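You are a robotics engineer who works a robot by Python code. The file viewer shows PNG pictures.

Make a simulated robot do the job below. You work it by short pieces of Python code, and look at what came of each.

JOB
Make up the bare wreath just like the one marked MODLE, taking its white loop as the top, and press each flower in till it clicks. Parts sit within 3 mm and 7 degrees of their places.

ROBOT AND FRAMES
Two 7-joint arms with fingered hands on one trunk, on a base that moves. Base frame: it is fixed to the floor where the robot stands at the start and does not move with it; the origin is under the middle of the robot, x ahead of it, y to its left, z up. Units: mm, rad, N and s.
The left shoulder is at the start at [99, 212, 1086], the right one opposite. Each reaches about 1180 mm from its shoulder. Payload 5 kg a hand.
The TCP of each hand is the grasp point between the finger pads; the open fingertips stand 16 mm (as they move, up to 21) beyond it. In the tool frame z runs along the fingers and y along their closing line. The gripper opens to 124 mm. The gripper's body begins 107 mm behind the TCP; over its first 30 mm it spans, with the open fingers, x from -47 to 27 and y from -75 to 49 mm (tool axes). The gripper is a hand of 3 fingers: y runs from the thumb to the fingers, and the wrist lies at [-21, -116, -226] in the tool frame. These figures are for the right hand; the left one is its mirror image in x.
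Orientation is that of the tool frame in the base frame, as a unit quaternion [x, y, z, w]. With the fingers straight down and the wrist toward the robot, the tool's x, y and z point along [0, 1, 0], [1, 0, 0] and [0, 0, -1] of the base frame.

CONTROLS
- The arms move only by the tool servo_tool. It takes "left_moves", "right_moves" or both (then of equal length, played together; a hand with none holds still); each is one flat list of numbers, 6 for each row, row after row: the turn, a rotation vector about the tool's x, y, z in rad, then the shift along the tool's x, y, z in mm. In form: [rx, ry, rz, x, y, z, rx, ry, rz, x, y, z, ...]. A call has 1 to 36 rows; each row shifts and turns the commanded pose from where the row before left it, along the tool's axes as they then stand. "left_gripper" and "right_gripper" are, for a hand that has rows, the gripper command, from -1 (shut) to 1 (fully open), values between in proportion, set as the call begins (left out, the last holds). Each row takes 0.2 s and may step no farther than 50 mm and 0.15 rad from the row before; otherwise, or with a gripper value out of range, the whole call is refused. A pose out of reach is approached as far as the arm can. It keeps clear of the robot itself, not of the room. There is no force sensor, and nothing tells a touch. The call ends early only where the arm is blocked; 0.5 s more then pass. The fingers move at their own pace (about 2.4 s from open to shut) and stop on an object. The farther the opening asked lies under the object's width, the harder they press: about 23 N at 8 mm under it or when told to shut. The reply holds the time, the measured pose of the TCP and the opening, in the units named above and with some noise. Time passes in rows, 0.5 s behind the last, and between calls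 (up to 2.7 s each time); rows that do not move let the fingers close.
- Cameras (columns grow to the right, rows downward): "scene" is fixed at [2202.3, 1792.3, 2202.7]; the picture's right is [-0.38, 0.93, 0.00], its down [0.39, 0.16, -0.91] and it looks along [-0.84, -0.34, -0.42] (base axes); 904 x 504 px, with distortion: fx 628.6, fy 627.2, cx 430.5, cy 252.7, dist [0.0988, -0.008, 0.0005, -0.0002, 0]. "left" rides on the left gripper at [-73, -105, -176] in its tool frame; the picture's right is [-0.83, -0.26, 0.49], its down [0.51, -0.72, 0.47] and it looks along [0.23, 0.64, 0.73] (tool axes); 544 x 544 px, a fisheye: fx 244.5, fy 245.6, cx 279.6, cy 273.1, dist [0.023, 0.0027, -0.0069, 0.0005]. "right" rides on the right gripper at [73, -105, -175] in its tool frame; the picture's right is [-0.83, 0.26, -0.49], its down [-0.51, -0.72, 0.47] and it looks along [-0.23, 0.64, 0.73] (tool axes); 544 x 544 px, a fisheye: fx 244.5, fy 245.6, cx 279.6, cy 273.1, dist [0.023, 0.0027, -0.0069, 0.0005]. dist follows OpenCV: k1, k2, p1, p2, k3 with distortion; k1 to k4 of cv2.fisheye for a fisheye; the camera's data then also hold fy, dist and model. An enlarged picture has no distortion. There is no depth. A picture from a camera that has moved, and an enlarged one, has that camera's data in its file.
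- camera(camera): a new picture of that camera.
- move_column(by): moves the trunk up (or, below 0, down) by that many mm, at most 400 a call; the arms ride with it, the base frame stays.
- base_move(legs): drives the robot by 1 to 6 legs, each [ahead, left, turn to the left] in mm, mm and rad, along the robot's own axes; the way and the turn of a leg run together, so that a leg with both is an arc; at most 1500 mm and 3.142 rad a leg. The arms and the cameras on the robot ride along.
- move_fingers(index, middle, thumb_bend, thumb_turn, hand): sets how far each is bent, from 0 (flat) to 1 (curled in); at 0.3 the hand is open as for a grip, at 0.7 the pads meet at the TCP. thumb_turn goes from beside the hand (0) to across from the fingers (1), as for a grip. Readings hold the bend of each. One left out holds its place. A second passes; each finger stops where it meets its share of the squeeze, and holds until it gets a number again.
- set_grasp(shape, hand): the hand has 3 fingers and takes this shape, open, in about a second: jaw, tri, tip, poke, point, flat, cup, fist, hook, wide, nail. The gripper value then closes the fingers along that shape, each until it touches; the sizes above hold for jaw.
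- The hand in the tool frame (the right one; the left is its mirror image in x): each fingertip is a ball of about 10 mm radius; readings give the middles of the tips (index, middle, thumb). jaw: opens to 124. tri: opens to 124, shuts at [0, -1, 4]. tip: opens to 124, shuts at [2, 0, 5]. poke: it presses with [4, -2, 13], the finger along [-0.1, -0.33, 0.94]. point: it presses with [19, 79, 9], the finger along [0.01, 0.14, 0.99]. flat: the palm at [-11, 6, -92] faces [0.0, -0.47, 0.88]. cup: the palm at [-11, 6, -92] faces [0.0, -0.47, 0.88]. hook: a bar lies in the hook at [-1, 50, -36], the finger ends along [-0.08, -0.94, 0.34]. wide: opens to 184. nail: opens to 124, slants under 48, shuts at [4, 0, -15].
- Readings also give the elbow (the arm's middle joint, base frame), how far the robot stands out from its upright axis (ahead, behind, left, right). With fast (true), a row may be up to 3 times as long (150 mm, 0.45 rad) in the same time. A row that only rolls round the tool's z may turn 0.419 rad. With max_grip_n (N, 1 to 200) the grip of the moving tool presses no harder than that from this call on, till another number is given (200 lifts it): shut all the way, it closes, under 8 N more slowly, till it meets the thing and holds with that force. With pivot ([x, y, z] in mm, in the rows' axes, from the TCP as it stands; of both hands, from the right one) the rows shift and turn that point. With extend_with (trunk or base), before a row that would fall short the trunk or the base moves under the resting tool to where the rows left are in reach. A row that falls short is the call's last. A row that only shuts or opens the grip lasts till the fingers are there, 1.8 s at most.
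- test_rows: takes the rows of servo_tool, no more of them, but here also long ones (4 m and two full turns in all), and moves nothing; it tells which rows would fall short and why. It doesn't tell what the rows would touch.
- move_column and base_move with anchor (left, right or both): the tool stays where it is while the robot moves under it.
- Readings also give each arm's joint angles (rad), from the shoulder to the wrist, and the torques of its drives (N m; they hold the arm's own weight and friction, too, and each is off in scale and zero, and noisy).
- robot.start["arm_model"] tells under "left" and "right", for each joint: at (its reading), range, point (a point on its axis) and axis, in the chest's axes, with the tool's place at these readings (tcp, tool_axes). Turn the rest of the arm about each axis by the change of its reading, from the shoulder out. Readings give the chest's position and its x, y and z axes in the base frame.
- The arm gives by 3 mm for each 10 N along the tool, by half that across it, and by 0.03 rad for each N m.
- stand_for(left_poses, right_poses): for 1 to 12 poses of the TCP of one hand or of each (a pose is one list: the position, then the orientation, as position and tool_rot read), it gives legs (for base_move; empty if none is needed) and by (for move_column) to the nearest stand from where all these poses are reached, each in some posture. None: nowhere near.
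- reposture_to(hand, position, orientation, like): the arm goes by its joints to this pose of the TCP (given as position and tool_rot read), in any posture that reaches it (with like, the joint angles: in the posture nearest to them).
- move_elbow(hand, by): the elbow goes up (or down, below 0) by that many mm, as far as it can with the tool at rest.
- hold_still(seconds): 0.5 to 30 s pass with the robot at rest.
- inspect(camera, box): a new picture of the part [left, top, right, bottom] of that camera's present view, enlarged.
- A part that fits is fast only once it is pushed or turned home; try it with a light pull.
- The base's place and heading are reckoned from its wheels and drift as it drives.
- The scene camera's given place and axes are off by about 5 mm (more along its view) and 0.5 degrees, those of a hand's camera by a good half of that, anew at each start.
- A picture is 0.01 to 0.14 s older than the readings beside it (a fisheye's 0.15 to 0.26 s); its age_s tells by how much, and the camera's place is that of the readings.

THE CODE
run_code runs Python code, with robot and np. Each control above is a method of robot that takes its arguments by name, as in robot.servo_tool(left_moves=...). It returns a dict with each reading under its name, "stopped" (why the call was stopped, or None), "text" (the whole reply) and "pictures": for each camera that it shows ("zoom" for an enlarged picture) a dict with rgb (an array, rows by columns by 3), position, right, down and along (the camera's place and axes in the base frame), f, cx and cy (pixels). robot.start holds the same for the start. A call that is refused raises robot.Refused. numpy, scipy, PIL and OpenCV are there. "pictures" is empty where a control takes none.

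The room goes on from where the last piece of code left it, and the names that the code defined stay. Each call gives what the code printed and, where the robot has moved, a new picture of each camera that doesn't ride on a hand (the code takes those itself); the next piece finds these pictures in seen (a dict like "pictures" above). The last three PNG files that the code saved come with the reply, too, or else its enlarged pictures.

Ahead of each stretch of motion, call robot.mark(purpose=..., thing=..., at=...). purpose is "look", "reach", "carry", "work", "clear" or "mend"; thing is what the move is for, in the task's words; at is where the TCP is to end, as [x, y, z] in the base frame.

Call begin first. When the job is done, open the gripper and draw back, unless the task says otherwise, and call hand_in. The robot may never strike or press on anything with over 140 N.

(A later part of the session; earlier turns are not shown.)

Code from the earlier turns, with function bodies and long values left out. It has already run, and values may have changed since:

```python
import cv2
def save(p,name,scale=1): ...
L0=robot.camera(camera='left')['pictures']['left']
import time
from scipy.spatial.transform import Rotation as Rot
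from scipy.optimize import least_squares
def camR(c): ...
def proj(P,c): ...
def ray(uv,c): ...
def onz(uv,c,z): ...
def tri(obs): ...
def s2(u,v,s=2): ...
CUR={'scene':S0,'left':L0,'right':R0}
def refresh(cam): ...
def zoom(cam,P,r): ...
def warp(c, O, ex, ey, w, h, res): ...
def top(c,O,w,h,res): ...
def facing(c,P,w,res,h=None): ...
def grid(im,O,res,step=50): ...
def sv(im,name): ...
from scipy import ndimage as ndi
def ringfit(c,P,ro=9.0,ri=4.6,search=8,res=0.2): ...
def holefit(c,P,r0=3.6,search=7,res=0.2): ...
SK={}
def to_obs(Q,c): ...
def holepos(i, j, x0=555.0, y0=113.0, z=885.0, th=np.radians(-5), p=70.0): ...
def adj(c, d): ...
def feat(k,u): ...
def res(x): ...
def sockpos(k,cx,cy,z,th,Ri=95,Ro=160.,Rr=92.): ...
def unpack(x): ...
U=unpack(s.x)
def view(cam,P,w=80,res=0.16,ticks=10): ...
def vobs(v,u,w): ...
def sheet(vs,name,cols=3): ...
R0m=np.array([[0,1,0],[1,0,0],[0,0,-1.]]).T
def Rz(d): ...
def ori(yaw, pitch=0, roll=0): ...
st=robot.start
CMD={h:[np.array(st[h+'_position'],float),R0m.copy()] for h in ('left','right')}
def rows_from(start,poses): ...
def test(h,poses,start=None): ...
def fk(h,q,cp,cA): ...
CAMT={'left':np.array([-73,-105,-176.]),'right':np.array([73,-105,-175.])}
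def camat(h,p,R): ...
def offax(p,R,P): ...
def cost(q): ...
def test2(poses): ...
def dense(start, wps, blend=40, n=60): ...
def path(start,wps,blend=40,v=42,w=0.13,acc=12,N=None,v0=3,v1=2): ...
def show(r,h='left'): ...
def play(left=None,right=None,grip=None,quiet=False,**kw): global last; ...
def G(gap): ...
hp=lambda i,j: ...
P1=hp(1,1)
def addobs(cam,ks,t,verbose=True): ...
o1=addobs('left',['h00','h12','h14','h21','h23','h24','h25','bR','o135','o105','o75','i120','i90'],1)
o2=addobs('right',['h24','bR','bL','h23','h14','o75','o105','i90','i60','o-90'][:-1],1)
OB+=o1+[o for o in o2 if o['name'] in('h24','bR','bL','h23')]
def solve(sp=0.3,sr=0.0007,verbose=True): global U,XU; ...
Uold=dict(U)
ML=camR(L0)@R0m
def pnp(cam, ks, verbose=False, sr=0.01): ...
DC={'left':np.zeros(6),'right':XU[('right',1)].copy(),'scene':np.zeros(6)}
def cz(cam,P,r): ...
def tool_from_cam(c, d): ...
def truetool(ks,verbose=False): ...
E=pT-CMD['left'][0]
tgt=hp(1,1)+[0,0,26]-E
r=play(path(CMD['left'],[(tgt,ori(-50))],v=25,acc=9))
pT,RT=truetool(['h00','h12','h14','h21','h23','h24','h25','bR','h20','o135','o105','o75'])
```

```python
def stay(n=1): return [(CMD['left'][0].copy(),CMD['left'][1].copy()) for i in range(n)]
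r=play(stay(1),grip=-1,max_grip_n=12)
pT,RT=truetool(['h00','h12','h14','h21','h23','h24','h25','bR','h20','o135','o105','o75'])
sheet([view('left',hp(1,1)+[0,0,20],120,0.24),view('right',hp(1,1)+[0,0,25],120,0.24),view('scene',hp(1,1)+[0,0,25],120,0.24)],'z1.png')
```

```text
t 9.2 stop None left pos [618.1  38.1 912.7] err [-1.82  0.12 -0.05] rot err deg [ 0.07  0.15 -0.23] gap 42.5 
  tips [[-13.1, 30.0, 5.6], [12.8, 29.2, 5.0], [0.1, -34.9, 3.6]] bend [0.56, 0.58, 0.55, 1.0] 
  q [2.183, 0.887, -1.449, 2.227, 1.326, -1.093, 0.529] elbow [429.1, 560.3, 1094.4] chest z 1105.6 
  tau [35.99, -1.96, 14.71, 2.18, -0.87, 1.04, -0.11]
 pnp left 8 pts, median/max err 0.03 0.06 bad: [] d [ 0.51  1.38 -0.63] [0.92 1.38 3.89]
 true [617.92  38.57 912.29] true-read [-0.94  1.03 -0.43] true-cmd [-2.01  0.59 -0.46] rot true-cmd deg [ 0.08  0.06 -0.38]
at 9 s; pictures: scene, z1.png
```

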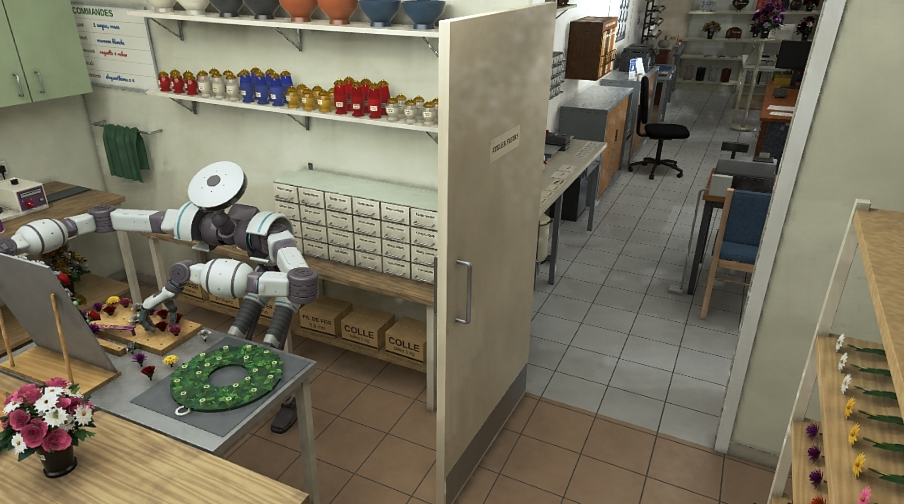

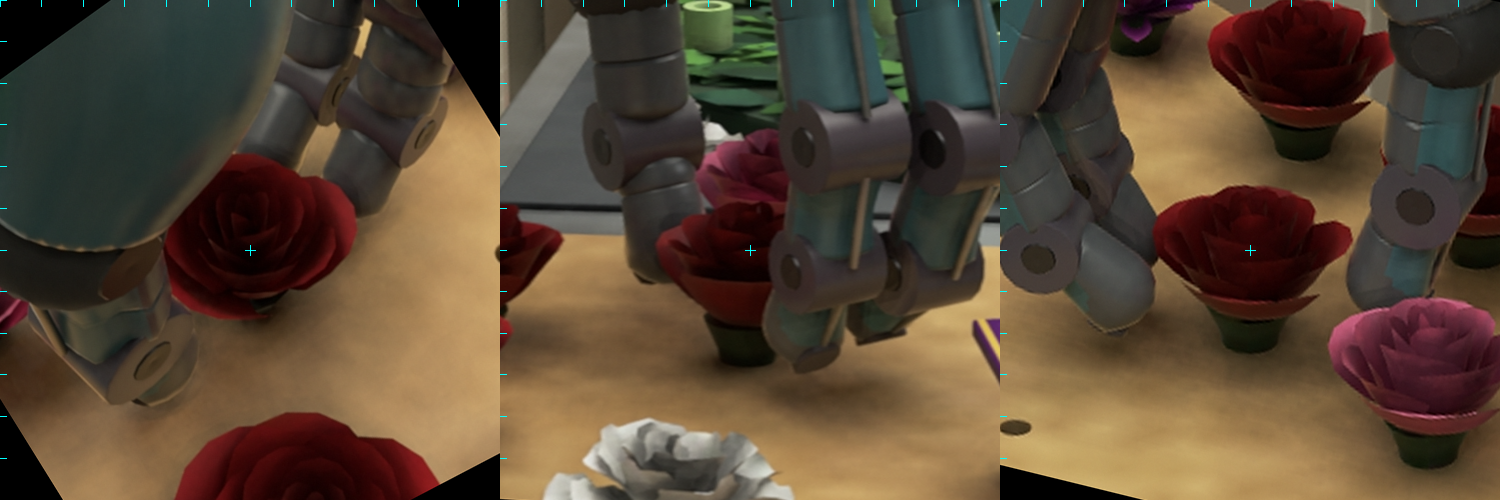

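```python
def circ(tips):
    T=np.array(tips)[:,:2]; A=2*(T[1:]-T[0]); b=(T[1:]**2).sum(1)-(T[0]**2).sum(); c=np.linalg.solve(A,b); return c,np.linalg.norm(T[0]-c)
print(circ(r['left_fingertips']))
sp=lambda k: sockpos(k,*U['w'])
S=sp('i0'); print(S)
E=pT-CMD['left'][0]
p0=CMD['left'][0].copy(); tgt=S+[0,0,52]-E
robot.mark(purpose='carry',thing='red flower',at=tgt.tolist())
pa=path(CMD['left'],[([p0[0],p0[1],1000],ori(-50)),([tgt[0],tgt[1],1000],ori(-50)),(tgt,ori(-50))],blend=[(55,70),(70,45)])
print(len(pa))
r=play(pa); print(circ(r['left_fingertips']))
pT,RT=truetool(list(SK))
pnp('right',['h24','bR','bL','h23','h21','h20','o75','o105','i90','i60','i120','o135'])
Vs=view('scene',S+[0,0,20],60,0.12);Vr=view('right',S+[0,0,20],60,0.12);Vl=view('left',S+[0,0,20],100,0.2)
sheet([Vl,Vr,Vs],'z1.png')
```

```text
(array([-1.11, -1.35]), np.float64(33.56874271614245))
[847.8  435.98 890.84]
18
t 13.2 stop None left pos [851.3 434.9 943.1] err [ 1.49 -0.49 -0.2 ] rot err deg [ 0.03  0.25 -0.23] gap 41.3 
  tips [[-13.1, 30.0, 5.6], [12.9, 27.2, 5.7], [0.7, -34.7, 3.7]] bend [0.57, 0.58, 0.57, 1.0] 
  q [2.129, 1.054, -1.279, 1.319, 1.857, -1.26, -0.642] elbow [364.8, 609.0, 1078.8] chest z 1099.9 
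  tau [40.25, -0.3, 16.16, 5.17, 0.43, 0.93, 0.17]
(array([-3.37, -1.75]), np.float64(33.20417796059666))
 pnp left 12 pts, median/max err 0.04 0.10 bad: [] d [-0.35  0.24 -1.25] [2.11 1.89 5.33]
 true [848.87 436.05 943.75] true-read [-0.5   0.28  1.04] true-cmd [-0.94  0.66  0.45] rot true-cmd deg [ 0.07  0.18 -0.39]
 pnp right 5 pts, median/max err 0.01 0.02 bad: [] d [ 0.79 -0.1   0.42] [-0.49 -3.5   1.18]
at 13 s; pictures: scene, z1.png
```

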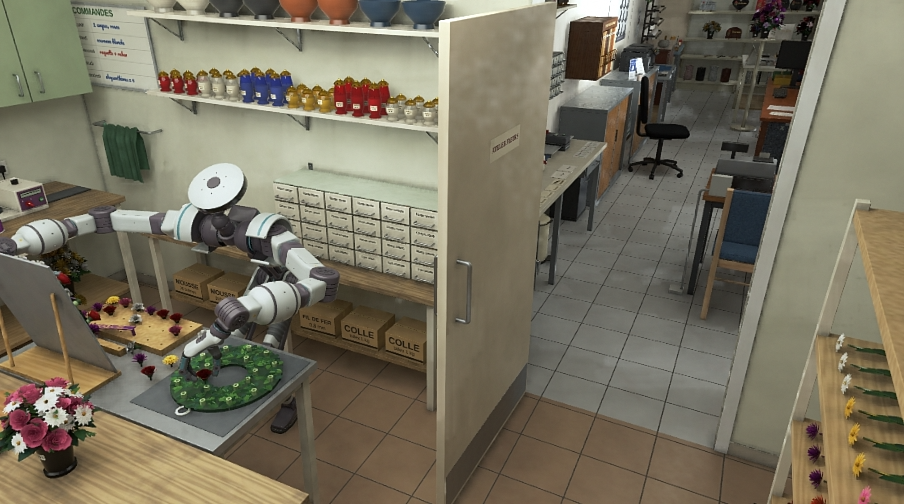

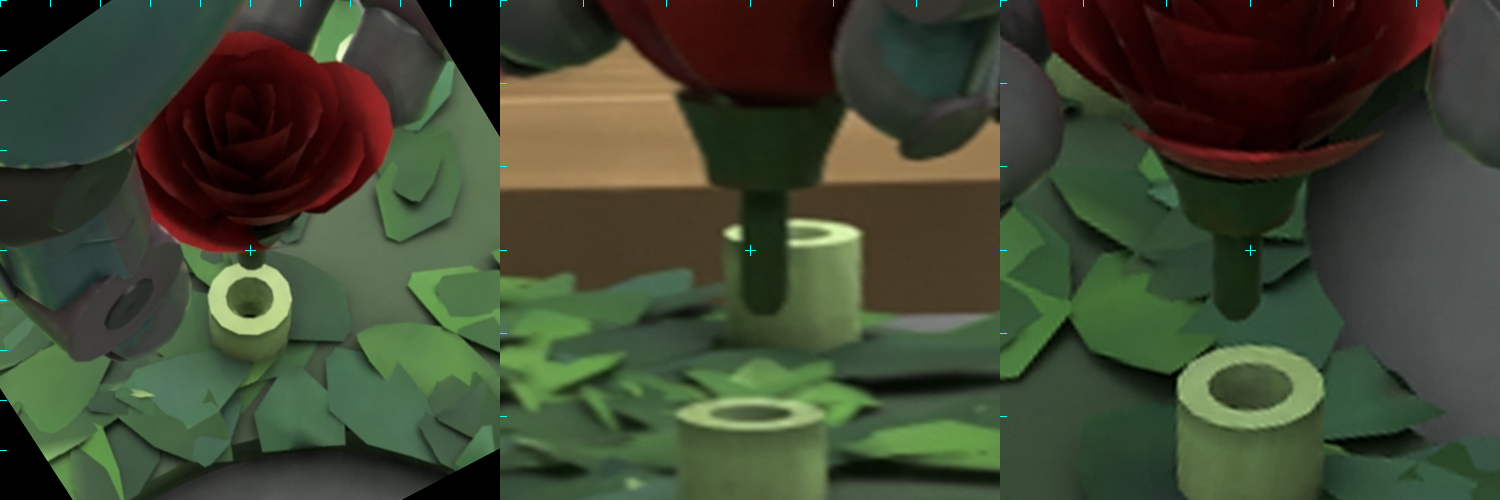

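```python
def sil(c,B,a):
    # silhouette edge points (left, right) of stem and calyx; B = calyx base centre, a = axis (up)
    d=B-c['position']; d=d/np.linalg.norm(d); e=np.cross(d,a); e/=np.linalg.norm(e)
    hs=np.r_[np.linspace(-13,-5,9),np.linspace(0.8,6,6)]; rs=np.where(hs<0,2.85,7.0+0.36*hs)
    C=B+hs[:,None]*a
    return C,rs,e
def edgescore(v,B,a):
    c=v['c']; C,rs,e=sil(c,B,a); g=v['g']; sc=0
    def samp(P):
        uv=proj(P,c); return ndi.map_coordinates(g,[uv[:,1],uv[:,0]],order=1,mode='nearest')
    for sg in (-1,1):
        i=samp(C+sg*(rs-0.6)[:,None]*e); o=samp(C+sg*(rs+0.6)[:,None]*e); sc+=np.tanh((o-i)/0.35).mean()
    T=B-16*a; d=T-c['position']; d/=np.linalg.norm(d); dn=-(a-(a@d)*d); dn/=np.linalg.norm(dn)
    off=np.array([-1,0,1.])[:,None]*e; T2=B-14.2*a
    sc+=0.5*np.tanh((samp(T2+off+dn*3.0)-samp(T2+off+dn*1.6))/0.35).mean()
    # lower edge of the calyx
    k=abs(a@d); off=np.array([-5.5,-4.5,4.5,5.5]); Pb=B+off[:,None]*e+(np.sqrt(49-off**2)*k)[:,None]*dn
    sc+=0.5*np.tanh((samp(Pb+dn*0.6)-samp(Pb-dn*0.6))/0.35).mean()
    return sc
from scipy.optimize import minimize
def stemfit(B0,a0=(0,0,1.),cams=('right','scene'),name='z1.png',rng_=4,extra=()):
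    B0=np.array(B0,float); a0=np.array(a0,float); vs=[view(c,B0,60,0.12) for c in cams]
    for v in vs:
        im=v['c']['rgb'].astype(float); v['g']=ndi.gaussian_filter(np.log(im[...,0]+im[...,2]+0.5*im[...,1]+15),0.7)
    def ax(t):
        a=a0+np.array([t[0],t[1],0])*0.05; return a/np.linalg.norm(a)
    f=lambda x:-sum(edgescore(v,B0+x[:3],ax(x[3:])) for v in vs)+0.002*(x@x)
    g=np.arange(-rng_,rng_+.1,1.0); cand=sorted((f(np.array([i,j,k,0,0])),i,j,k) for i in g for j in g for k in (-3,-1.5,0,1.5,3))[:4]
    best=min((minimize(f,[i,j,k,0,0],method='Nelder-Mead',options=dict(initial_simplex=np.array([i,j,k,0,0])+np.vstack([np.zeros(5),np.eye(5)*0.6]),xatol=0.02,fatol=1e-3)) for _,i,j,k in cand),key=lambda s:s.fun)
    B=B0+best.x[:3]; a=ax(best.x[3:])
    for v in vs:
        C,rs,e=sil(v['c'],B,a)
        for P in list(C+rs[:,None]*e)+list(C-rs[:,None]*e)+[B,B-16*a]:
            d=P-v['c']['position']; n=v['P']-v['c']['position']; Q=v['c']['position']+d*(n@n)/(d@n)-v['P']
            cv2.circle(v['im'],(int(round(v['m']+Q@v['ex']/v['res'])),int(round(v['m']+Q@v['ey']/v['res']))),1,(255,0,255),-1)
    if name: sheet(list(extra)+vs,name,cols=len(vs)+len(extra))
    print(' stem: base',B,'tip',B-16*a,'tilt deg',np.degrees(a[:2]),'scores',[round(edgescore(v,B,a),2) for v in vs])
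    return B,a
t0=time.time(); B,a=stemfit(pT-[0,0,26],extra=[Vl]); print('tip-socket',B-16*a-S,'in tool',(B-pT)@RT,time.time()-t0)
```

```text
stem: base [849.82 435.83 919.08] tip [849.86 435.68 903.08] tilt deg [-0.14  0.55] scores [np.float64(2.64), np.float64(2.32)]
tip-socket [ 2.06 -0.3  12.24] in tool [ 0.63  0.84 24.67] 7.353256464004517
at 13 s; pictures: z1.png
```

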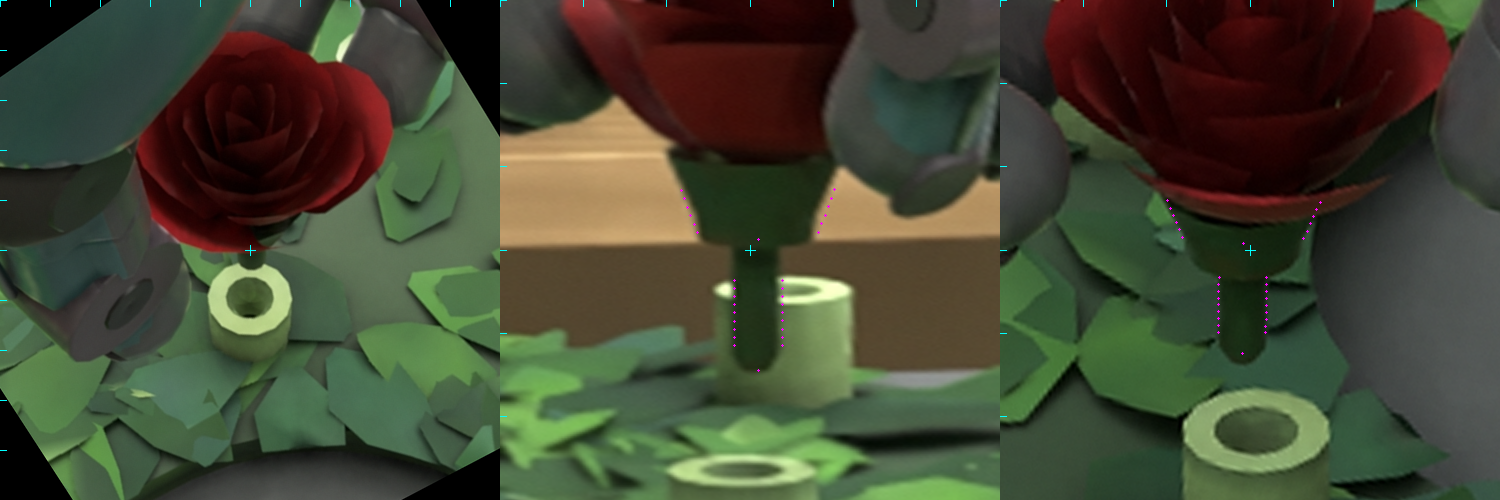

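```python
p0=CMD['left'][0].copy(); d=S-B; dxy=(S-(B-16*a))*[1,1,0]
tgt=p0+dxy+[0,0,d[2]-2.5]
robot.mark(purpose='work',thing='red flower',at=tgt.tolist())
Rr=CMD['left'][1]
pa=[(p0+dxy*0.8+[0,0,-3],Rr),(p0+dxy+[0,0,-8],Rr)]+[(p0+dxy+[0,0,z],Rr) for z in np.linspace(-13,d[2]-2.5,5)]
r=play(pa); print(circ(r['left_fingertips']))
pT,RT=truetool(list(SK))
refresh('right')
Vs=view('scene',S+[0,0,5],50,0.1);Vr=view('right',S+[0,0,5],50,0.1);Vl=view('left',S+[0,0,20],100,0.2)
sheet([Vl,Vr,Vs],'z1.png')
```

```text
t 14.9 stop None left pos [847.1 435.5 916.5] err [-0.65 -0.19  3.94] rot err deg [ 0.    0.   -0.23] gap 41.3 
  tips [[-13.1, 30.0, 5.6], [12.9, 27.2, 5.7], [-0.8, -33.6, 3.4]] bend [0.57, 0.58, 0.57, 1.0] 
  q [2.11, 1.068, -1.311, 1.337, 1.869, -1.211, -0.658] elbow [358.3, 614.7, 1072.6] chest z 1098.8 
  tau [35.69, 0.64, 14.29, 3.52, -0.14, 0.45, -0.11]
(array([-3.3 , -1.09]), np.float64(32.6021487670508))
 pnp left 11 pts, median/max err 0.03 0.09 bad: [] d [-0.98  1.46 -1.09] [2.74 2.46 0.56]
 true [847.23 436.57 916.08] true-read [-0.23  1.27  0.54] true-cmd [-0.52  0.88  3.52] rot true-cmd deg [ 0.05  0.04 -0.36]
at 15 s; pictures: scene, z1.png
```

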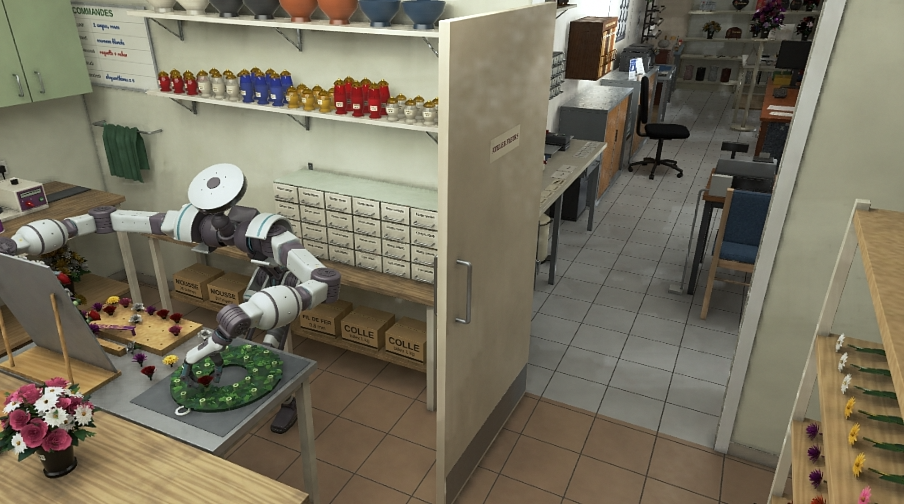

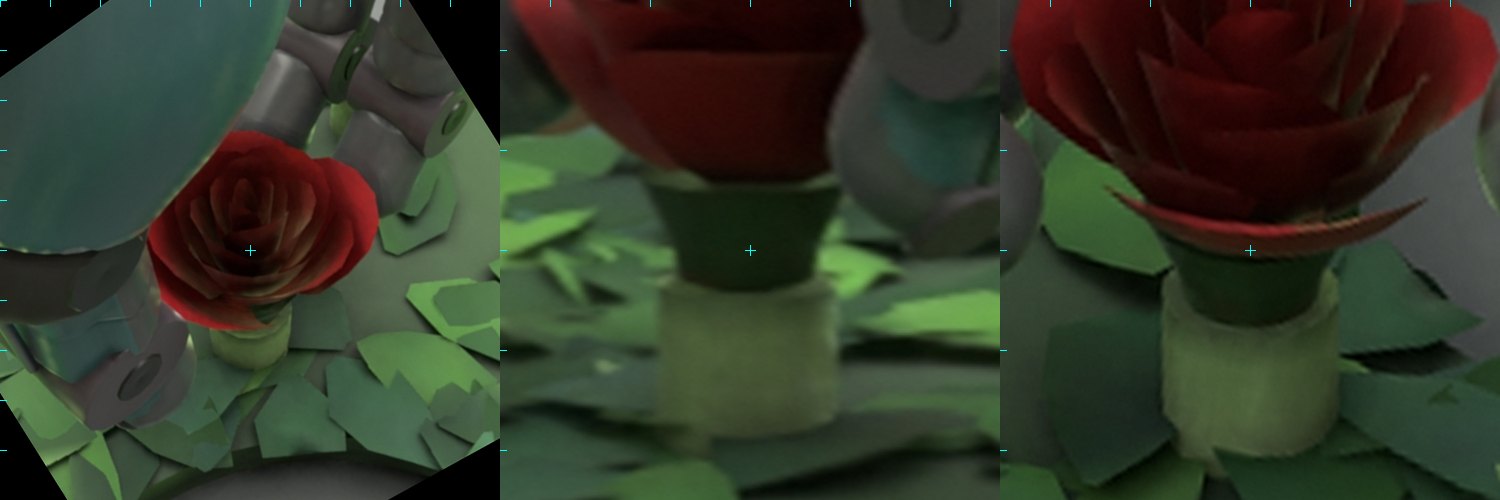

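```python
def gain(im,g=1.8): return np.clip(255*(im/255.)**0.75*g*0.8,0,255).astype(np.uint8)
A1=[gain(view(c,S+[0,0,2],30,0.06)['im']) for c in('right','scene')]
robot.mark(purpose='work',thing='red flower',at=(CMD['left'][0]-[0,0,3]).tolist())
p0=CMD['left'][0].copy()
r=play([(p0-[0,0,1.5],Rr),(p0-[0,0,3],Rr)],grip=-1,max_grip_n=25)
pT,RT=truetool(list(SK)); refresh('right')
A2=[gain(view(c,S+[0,0,2],30,0.06)['im']) for c in('right','scene')]
sheet(A1+A2,'z1.png',cols=2)
```

```text
t 15.5 stop None left pos [846.9 435.8 916. ] err [-0.85  0.11  6.44] rot err deg [ 0.    0.   -0.23] gap 40.5 
  tips [[-13.1, 30.0, 5.6], [12.0, 29.0, 3.9], [-1.0, -32.8, 3.0]] bend [0.57, 0.58, 0.57, 1.0] 
  q [2.108, 1.068, -1.309, 1.339, 1.868, -1.21, -0.658] elbow [360.1, 614.2, 1069.4] chest z 1098.8 
  tau [32.64, 1.17, 11.29, 4.81, -0.4, 0.09, -0.12]
 pnp left 11 pts, median/max err 0.04 0.12 bad: [] d [-0.6   1.4  -0.21] [1.52 1.34 2.76]
 true [846.98 436.49 915.08] true-read [ 0.19  1.14 -0.18] true-cmd [-0.77  0.8   5.53] rot true-cmd deg [ 0.15 -0.04 -0.36]
at 16 s; pictures: scene, z1.png
```

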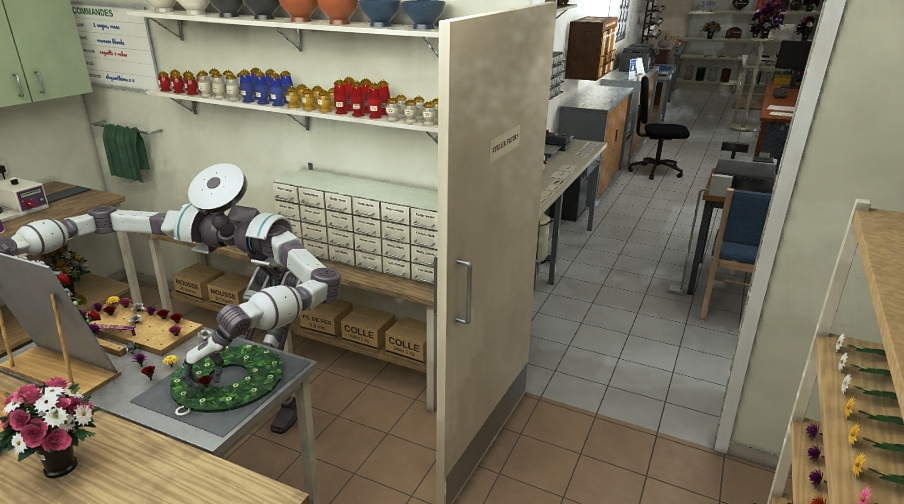

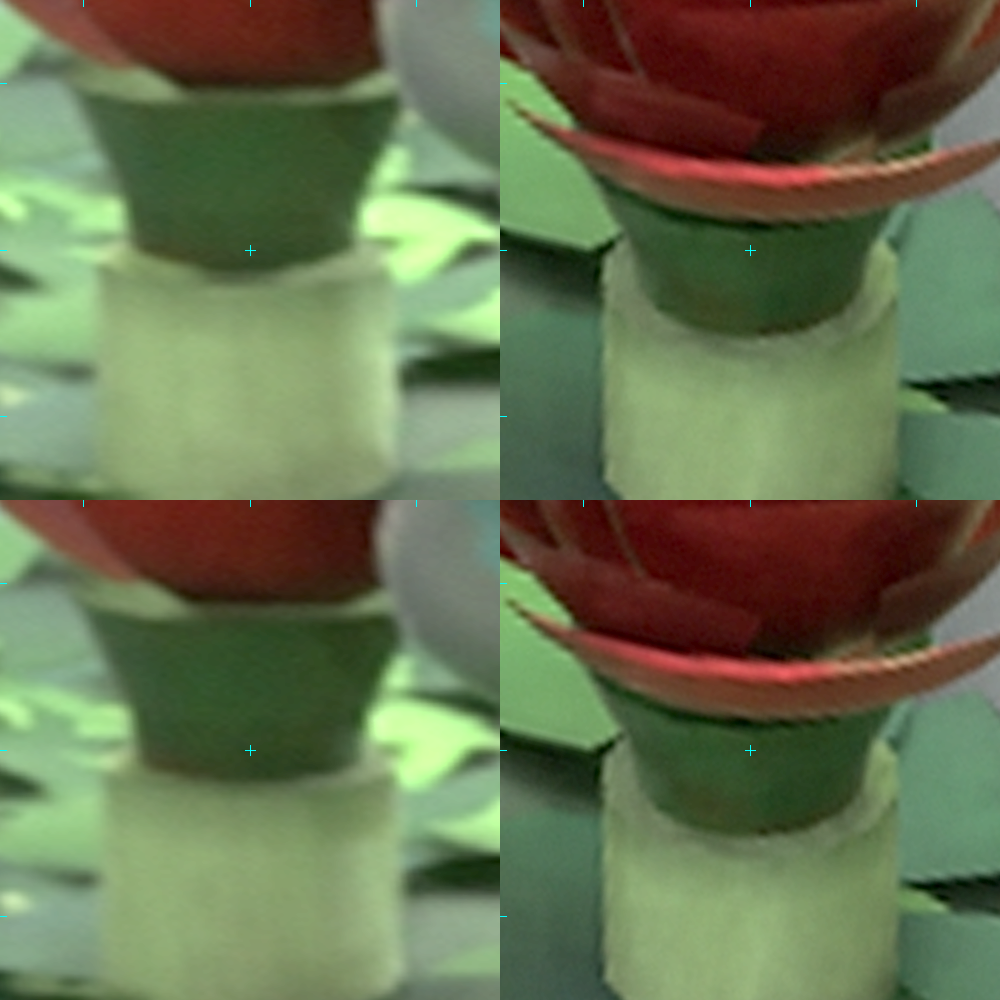

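```python
p0=CMD['left'][0].copy()
robot.mark(purpose='work',thing='red flower',at=(p0+[0,0,8]).tolist())
r=play([(p0+[0,0,5],Rr),(p0+[0,0,8],Rr)])
pT,RT=truetool(['h20','h21','h12','h00','bL','h23']+list(SK)); refresh('right')
A3=[gain(view(c,S+[0,0,2],30,0.06)['im']) for c in('right','scene')]
sheet(A2+A3,'z1.png',cols=2)
for k in ('o-15','o-45','o15','o-165'):
    P=sp(k); print(k,ringfit(cz('scene',P,25),P)[0]-P)
```

```text
t 16.1 stop None left pos [847.  435.7 916.7] err [-0.75  0.01 -0.86] rot err deg [ 0.18  0.19 -0.23] gap 39.8 
  tips [[-13.1, 30.0, 5.6], [12.0, 29.0, 3.9], [-1.0, -32.8, 3.0]] bend [0.56, 0.58, 0.57, 1.0] 
  q [2.11, 1.068, -1.306, 1.339, 1.866, -1.216, -0.654] elbow [360.6, 612.5, 1074.1] chest z 1098.7 
  tau [42.09, 0.57, 17.44, 5.71, 0.95, 0.69, 0.17]
 pnp left 14 pts, median/max err 0.05 0.12 bad: [] d [0.53 2.59 0.28] [ 1.34 -0.83  2.62]
 true [847.07 436.64 915.29] true-read [-0.16  1.83 -1.45] true-cmd [-0.67  0.95 -2.26] rot true-cmd deg [ 0.16  0.06 -0.35]
o-15 [ 0.02 -0.03  0.  ]
o-45 [0.09 0.04 0.  ]
o15 [ 0.1  -0.07  0.  ]
o-165 [ 0.03 -0.03  0.  ]
at 16 s; pictures: scene, z1.png
```

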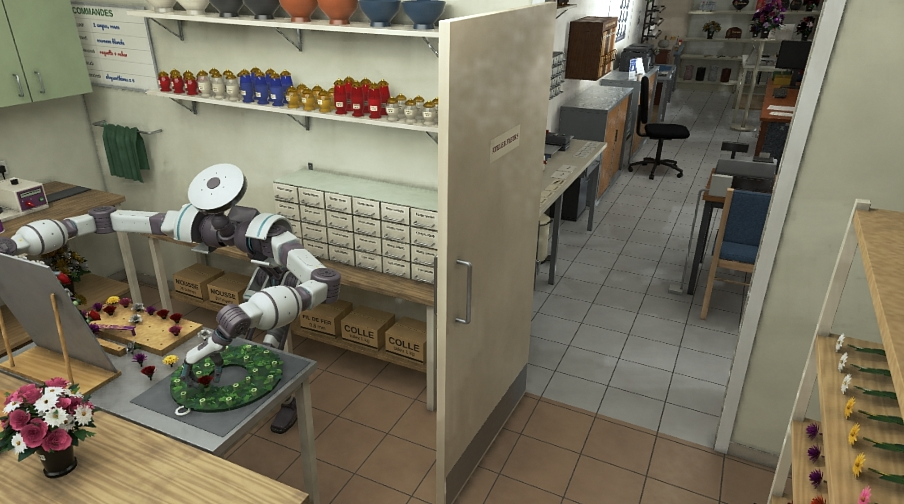

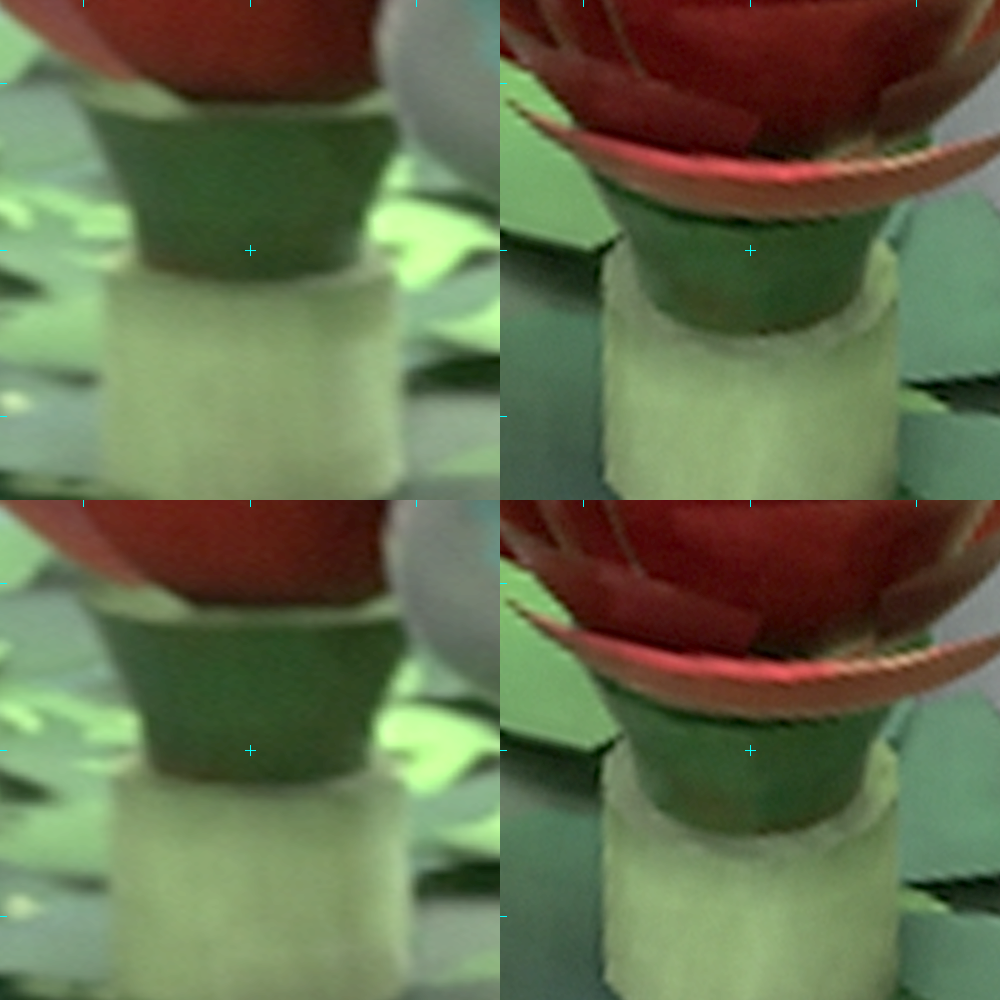

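```python
SH=np.r_[U['w'][:3]-Uold['w'][:3]]; SH[:2]=(SH[:2]+(U['b'][:2]-Uold['b'][:2]))/2; print('shift',SH)
ZT=860.3+SH[2]
up=np.array([0,0,1.])
# flowers: calyx base and axis
FL={'h%d%d'%ij:[hp(*ij),up] for ij in [(0,1),(0,2),(0,3),(0,4),(0,5),(0,6),(1,0),(1,3),(1,5),(1,6),(2,6)]}
for k,xy in dict(R_t=(852.29,198.45),Y_t=(765.8,208.65),P_t=(800.31,106.37),W_t=(588.0,205.8),Y2=(835.3,-75.3),Y3=(820.66,-198.28),W5=(752,-356)).items(): FL[k]=[np.array([xy[0]+SH[0],xy[1]+SH[1],ZT+16]),up]
aly=np.array([26.3,-14.1,9]);aly/=np.linalg.norm(aly); FL['W_ly']=[np.array([731.27,21.06,881.13])+SH,aly]
FL['i0']=[sp('i0'),up]
# the model's flowers
MP={'o-45':(907.14,-12.65,1244.52),'o-75':(901.76,27.57,1171.38),'o-105':(870.2,31.06,1095.36),'o-135':(853.18,-10.82,1023.78),'o-165':(836.05,-80.52,984.11),'o165':(828.55,-161.17,986.21),'o135':(829.15,-233.29,1032.12),'i180':(850.61,-124.02,1041.87),'i-120':(870.98,-42.46,1085.51),'i-60':(896,-45.26,1178.87)}
def mpos(k,x):
    o,a=SK[k]; r=160 if o else 95; a=np.radians(a); Rm=Rz(-4.85); upv=Rm@[np.sin(x[3]),0,np.cos(x[3])]; rt=Rm@[0,-1,0]
    return x[:3]+r*(np.cos(a)*upv+np.sin(a)*rt)
sm=least_squares(lambda x:np.concatenate([mpos(k,x)-np.array(v)-SH for k,v in MP.items()]),[875,-125,1135,0.26]).x; print('model',sm)
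nm=Rz(-4.85)@[-np.cos(sm[3]),0,np.sin(sm[3])]
MOD=[[mpos(k,sm)-nm*23,nm] for k in SK if abs(SK[k][1])!=90]
def dcyl(P,B,a,R,h0,h1):
    d=P-B; h=d@a; r=np.linalg.norm(d-h[:,None]*a,axis=1); dr=r-R; dh=np.maximum(h0-h,h-h1)
    return np.where((dr<0)&(dh<0),np.maximum(dr,dh),np.hypot(np.maximum(dr,0),np.maximum(dh,0)))
def dbox(P,C,Rb,hs):
    q=np.abs((P-C)@Rb)-hs; return np.linalg.norm(np.maximum(q,0),axis=1)+np.minimum(q.max(1),0)
Rt=Rz(-4.85); um=Rt@[np.sin(sm[3]),0,np.cos(sm[3])]
BOX={'table':(np.array([760,150,ZT-20]),Rt,np.array([260,520,20.])),'board':(hp(1,3)-[0,0,14],Rt,np.array([101,241,14.])),'bar':((U['bL']+U['bR'])/2-[0,0,14],Rt,np.array([14,107,14.])),
 'easel':(np.array([860,-123,873])+um*245,np.c_[-nm,Rt@[0,1,0],um],np.array([4,203,245.])),'ebase':(np.array([918,-130,ZT+6]),Rt,np.array([70,205,6.])),
 'rib':(np.array([696.5,-132.5,915.5])+SH-[0,0,1.5],Rz(9.4)@Rot.from_euler('x',4,degrees=True).as_matrix(),np.array([13,100,2.]))}
def hand(g,shape='tri'):
    y=g/2+10; S=[]
    for x in ((-12.8,12.8) if shape=='tri' else (-2,22)):
        S+=[(x,y,5,10.5),(x,y+10,-1,10.5),(x,y+19,-8,11),(x,y+21,-25,11),(x,y+22,-42,13),(x,y*0.5+34,-62,13),(x,48,-85,15)]
    S+=[(0,-y,4,10.5),(0,-y-4,-6,10.5),(0,-y-8,-16,13),(0,-y-9,-35,12),(0,-y*0.6-22,-55,15),(0,-48,-80,22),(5,25,-115,32),(8,-15,-130,38),(10,-50,-150,38),(15,-85,-190,42),(21,-116,-226,50),(-73,-105,-176,28),(-40,-100,-180,25)]
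    return np.array(S,float)
def clear(p,R,g,skip=(),shape='tri',fl=None,box=None,carry=None):
    Sx=hand(g,shape); P=p+Sx[:,:3]@R.T; rad=Sx[:,3]; best=(1e9,'')
    if carry is not None:
        Bc,ac=carry; ac=R@ac; Bc=p+R@Bc; e1=np.cross(ac,[0.3,0.5,0.1]); e1/=np.linalg.norm(e1); e2=np.cross(ac,e1)
        C=[Bc-13*ac,Bc+3*ac]+[Bc+21*ac+14*(np.cos(t)*e1+np.sin(t)*e2) for t in np.arange(8)*np.pi/4]; P=np.vstack([P,C]); rad=np.r_[rad,3,7,[12]*8]
    def up_(d,n):
        nonlocal best
        d=d-rad; i=d.argmin()
        if d[i]<best[0]: best=(round(float(d[i]),1),n,int(i))
    for k,(B,a) in (fl or FL).items():
        if k not in skip: up_(dcyl(P,B,a,25,10,33),k)
    for i,(B,a) in enumerate(MOD): up_(dcyl(P,B,a,26,0,35),'model')
    for k,b in (box or BOX).items():
        if k not in skip: up_(dbox(P,*b),k)
    if 'wreath' not in skip: up_(dcyl(P,U['w'][:3],up,195,-30,0),'wreath')
    return best
def colclear(B,yaw,g,skip,**kw):
    return min(clear(B+[0,0,25+dz],ori(yaw),g,skip,**kw) for dz in (0,8,16,30))
for k in FL:
    if k in('W_ly','Y2','Y3','i0','h05','h10'): continue
    print(k,[(y,colclear(FL[k][0],y,62,(k,'board','table','wreath'))[0]) for y in (-95,-80,-65,-50,-35,-20,-5,10,25,40)])
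```

```text
shift [ 0.53  2.35 -1.76]
model [ 873.65 -122.44 1132.47    0.27]
h01 [(-95, -12.6), (-80, -17.5), (-65, -11.4), (-50, 1.2), (-35, 12.6), (-20, 23.8), (-5, 22.2), (10, 9.0), (25, 2.0), (40, 5.0)]
h02 [(-95, -12.6), (-80, -17.5), (-65, -11.4), (-50, 1.2), (-35, 1.9), (-20, 8.8), (-5, 22.0), (10, 24.0), (25, 12.8), (40, 1.4)]
h03 [(-95, -12.6), (-80, -17.5), (-65, -11.4), (-50, 1.2), (-35, -11.2), (-20, -17.5), (-5, -12.6), (10, -17.5), (25, -11.4), (40, 1.2)]
h04 [(-95, -12.6), (-80, -17.5), (-65, -11.4), (-50, 1.2), (-35, 1.9), (-20, 8.8), (-5, 22.0), (10, 9.0), (25, 2.0), (40, 1.4)]
h06 [(-95, -10.4), (-80, -6.5), (-65, 1.3), (-50, 1.4), (-35, -11.2), (-20, -17.5), (-5, -12.6), (10, -17.5), (25, -11.4), (40, 1.2)]
h13 [(-95, 22.0), (-80, 24.6), (-65, 16.4), (-50, 12.9), (-35, 1.4), (-20, -6.4), (-5, -10.4), (10, -6.5), (25, -0.3), (40, 2.6)]
h15 [(-95, -12.6), (-80, -17.5), (-65, -11.4), (-50, 1.2), (-35, 1.4), (-20, -6.4), (-5, -10.4), (10, -6.5), (25, 1.3), (40, 12.7)]
h16 [(-95, -10.4), (-80, -6.5), (-65, 1.3), (-50, 1.4), (-35, -11.2), (-20, -17.5), (-5, -12.6), (10, -17.5), (25, -11.4), (40, 1.2)]
h26 [(-95, 34.8), (-80, 24.6), (-65, 16.4), (-50, 12.9), (-35, 1.4), (-20, -6.4), (-5, -10.4), (10, -6.5), (25, 1.3), (40, 12.7)]
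R_t [(-95, 11.7), (-80, 22.5), (-65, 36.8), (-50, 24.3), (-35, 13.0), (-20, 4.9), (-5, 2.4), (10, 6.3), (25, 15.4), (40, 20.2)]
Y_t [(-95, 13.4), (-80, 10.8), (-65, 11.3), (-50, 11.0), (-35, -3.0), (-20, -10.2), (-5, -7.1), (10, -9.6), (25, -0.1), (40, 14.6)]
P_t [(-95, 15.5), (-80, 22.9), (-65, 22.4), (-50, 20.4), (-35, 14.0), (-20, 17.3), (-5, 14.1), (10, 22.9), (25, 19.2), (40, 10.0)]
W_t [(-95, 10.9), (-80, 7.2), (-65, 8.0), (-50, 8.8), (-35, 18.5), (-20, 33.0), (-5, 47.8), (10, 58.8), (25, 70.0), (40, 61.9)]
W5 [(-95, 13.5), (-80, 39.1), (-65, 35.9), (-50, 24.8), (-35, 17.0), (-20, 14.5), (-5, 18.3), (10, 26.8), (25, 26.5), (40, 29.0)]
at 16 s; pictures: none, as the robot has not moved
```

```python
for k in('Y2','Y3'):
    B=FL[k][0]
    for rol in (30,35,40,45,50):
        row=[]
        for yaw in (20,35,50,60,70):
            R=ori(yaw,0,-rol); p=B+[0,0,19]-R@[0,0,4.5]
            row.append((yaw,min(clear(p-R[:,2]*s,R,62,(k,'table','W_ly','P_t')) for s in (0,15,30,50))))
        print(k,rol,row)
B,a=FL['W_ly']; Hc=B+21*a; print(Hc)
azl=np.degrees(np.arctan2(a[1],a[0]))
for rol in (0,5,10,15,20):
    R=ori(azl+90,0,rol); p=Hc-R@[-2,0,4.5]
    print(rol,R[:,2],'phi',np.degrees(np.arccos(-R[:,2]@a)),min(clear(p-R[:,2]*s,R,60,('W_ly','table','P_t'),shape='tip') for s in (0,15,30,50)),min(clear(p-R[:,2]*s,R,60,('W_ly','table','P_t','bar','board'),shape='tip') for s in (0,15,30,50)),test2([(p+[0,0,80],R),(p,R)]) if 0 else '')
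```

```text
Y2 30 [(20, (-30.4, 'model', 6)), (35, (-20.1, 'model', 6)), (50, (-14.8, 'easel', 2)), (60, (-6.9, 'easel', 1)), (70, (-1.0, 'easel', 0))]
Y2 35 [(20, (-23.9, 'model', 20)), (35, (-15.0, 'easel', 9)), (50, (-13.5, 'easel', 2)), (60, (-6.1, 'easel', 0)), (70, (-0.2, 'easel', 0))]
Y2 40 [(20, (-16.0, 'easel', 11)), (35, (-14.7, 'easel', 9)), (50, (-12.2, 'easel', 2)), (60, (-5.3, 'easel', 0)), (70, (0.6, 'easel', 0))]
Y2 45 [(20, (-16.0, 'easel', 11)), (35, (-14.4, 'easel', 9)), (50, (-10.9, 'easel', 2)), (60, (-4.4, 'easel', 0)), (70, (1.5, 'easel', 0))]
Y2 50 [(20, (-16.3, 'easel', 4)), (35, (-14.1, 'easel', 0)), (50, (-9.7, 'easel', 2)), (60, (-3.5, 'easel', 0)), (70, (2.5, 'easel', 0))]
Y3 30 [(20, (-24.6, 'model', 20)), (35, (-20.4, 'model', 6)), (50, (-17.5, 'model', 6)), (60, (-14.2, 'model', 6)), (70, (-8.0, 'model', 5))]
Y3 35 [(20, (-18.2, 'model', 20)), (35, (-14.1, 'model', 6)), (50, (-12.0, 'model', 6)), (60, (-8.2, 'model', 6)), (70, (-1.3, 'model', 5))]
Y3 40 [(20, (-21.9, 'model', 20)), (35, (-13.0, 'easel', 1)), (50, (-8.1, 'easel', 2)), (60, (-1.2, 'easel', 0)), (70, (4.6, 'model', 5))]
Y3 45 [(20, (-24.9, 'model', 20)), (35, (-13.8, 'easel', 1)), (50, (-6.9, 'easel', 2)), (60, (-0.4, 'easel', 0)), (70, (5.5, 'easel', 0))]
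Y3 50 [(20, (-24.6, 'model', 20)), (35, (-14.4, 'easel', 1)), (50, (-5.7, 'easel', 2)), (60, (0.5, 'easel', 0)), (70, (6.5, 'easel', 0))]
[749.52  13.91 885.43]
0 [ 0.  0. -1.] phi 73.21690010942403 (3.8, 'board', 14) (18.4, 'rib', 16) 
5 [-0.08  0.04 -1.  ] phi 68.21690010942403 (3.9, 'board', 14) (20.9, 'rib', 16) 
10 [-0.15  0.08 -0.98] phi 63.216900109424024 (3.9, 'board', 14) (19.1, 'model', 25) 
15 [-0.23  0.12 -0.97] phi 58.21690010942403 (4.0, 'board', 14) (4.2, 'model', 25) 
20 [-0.3   0.16 -0.94] phi 53.21690010942404 (-11.7, 'model', 25) (-11.7, 'model', 25)
at 16 s; pictures: none, as the robot has not moved
```

```python
def t1(poses): return test('left',poses)['text'].split('\n')[0][:200]
cur=(CMD['left'][0]+[0,0,80],CMD['left'][1])
for k in('Y2','Y3'):
    B=FL[k][0]
    for rol in (30,35,40,45,50):
        row=[]
        for yaw in (-110,-102,-95,-88,-80):
            R=ori(yaw,0,rol); p=B+[0,0,19]-R@[0,0,4.5]
            row.append((yaw,min(clear(p-R[:,2]*s,R,62,(k,'table','W_ly','P_t')) for s in (0,15,30,50))))
        print(k,rol,row)
    R=ori(-95,0,42); p=B+[0,0,19]-R@[0,0,4.5]
    print(t1([cur,([700,100,1020],R),(p-R[:,2]*80,R),(p,R)]))
for k in ('i120','i-120','o75','o-75'):
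    for yaw in (-95,-60):
        R=ori(yaw,0,42); print(k,yaw,t1([cur,(sp(k)+[0,0,80],R),(sp(k)+[0,0,22],R)]))
B,a=FL['W_ly']; Rp=ori(azl+90,0,10); pp=Hc-Rp@[-2,0,4.5]
for yaw in (30,45,60,75,90):
    R=ori(yaw,0,-63); print('W_ly ins',yaw,t1([cur,(pp+[0,0,80],Rp),(pp,Rp),(pp+[0,0,90],Rp),(sp('i180')+[0,0,90],R),(sp('i180')+[0,0,22],R)]),clear(sp('i180')+[0,0,21]-R@[-2,0,4.5],R,58,shape='tip'))
```

```text
Y2 30 [(-110, (8.3, 'easel', 14)), (-102, (8.0, 'model', 11)), (-95, (0.4, 'model', 11)), (-88, (-7.3, 'model', 11)), (-80, (-11.3, 'model', 11))]
Y2 35 [(-110, (8.3, 'easel', 14)), (-102, (12.5, 'model', 11)), (-95, (6.5, 'model', 11)), (-88, (-1.9, 'model', 11)), (-80, (-9.2, 'model', 11))]
Y2 40 [(-110, (8.3, 'easel', 14)), (-102, (13.8, 'easel', 14)), (-95, (10.7, 'easel', 7)), (-88, (4.0, 'model', 11)), (-80, (-5.3, 'model', 11))]
Y2 45 [(-110, (8.4, 'easel', 14)), (-102, (13.8, 'easel', 14)), (-95, (11.6, 'easel', 7)), (-88, (6.9, 'easel', 7)), (-80, (0.2, 'model', 11))]
Y2 50 [(-110, (8.4, 'easel', 14)), (-102, (13.8, 'easel', 14)), (-95, (12.6, 'easel', 7)), (-88, (7.8, 'easel', 7)), (-80, (2.6, 'easel', 7))]
every row is in reach
Y3 30 [(-110, (-5.1, 'model', 19)), (-102, (1.6, 'model', 19)), (-95, (7.3, 'model', 19)), (-88, (8.3, 'easel', 7)), (-80, (3.2, 'easel', 7))]
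Y3 35 [(-110, (1.5, 'model', 19)), (-102, (7.8, 'model', 19)), (-95, (13.3, 'model', 19)), (-88, (9.1, 'easel', 7)), (-80, (4.0, 'easel', 7))]
Y3 40 [(-110, (8.1, 'model', 19)), (-102, (14.2, 'model', 19)), (-95, (14.7, 'easel', 7)), (-88, (10.0, 'easel', 7)), (-80, (4.8, 'easel', 7))]
Y3 45 [(-110, (12.4, 'easel', 14)), (-102, (17.8, 'bar', 0)), (-95, (15.7, 'easel', 7)), (-88, (10.9, 'easel', 7)), (-80, (5.7, 'easel', 7))]
Y3 50 [(-110, (4.5, 'rib', 25)), (-102, (7.0, 'rib', 25)), (-95, (12.6, 'h13', 25)), (-88, (6.1, 'h13', 25)), (-80, (6.2, 'h13', 25))]
every row is in reach
i120 -95 every row is in reach
i120 -60 every row is in reach
i-120 -95 every row is in reach
i-120 -60 every row is in reach
o75 -95 every row is in reach
o75 -60 every row is in reach
o-75 -95 every row is in reach
o-75 -60 every row is in reach
W_ly ins 30 every row is in reach (-11.1, 'wreath', 7)
W_ly ins 45 every row is in reach (-11.1, 'wreath', 7)
W_ly ins 60 every row is in reach (-11.1, 'wreath', 7)
W_ly ins 75 every row is in reach (-11.1, 'wreath', 7)
W_ly ins 90 every row is in reach (-11.1, 'wreath', 7)
at 16 s; pictures: scene
```

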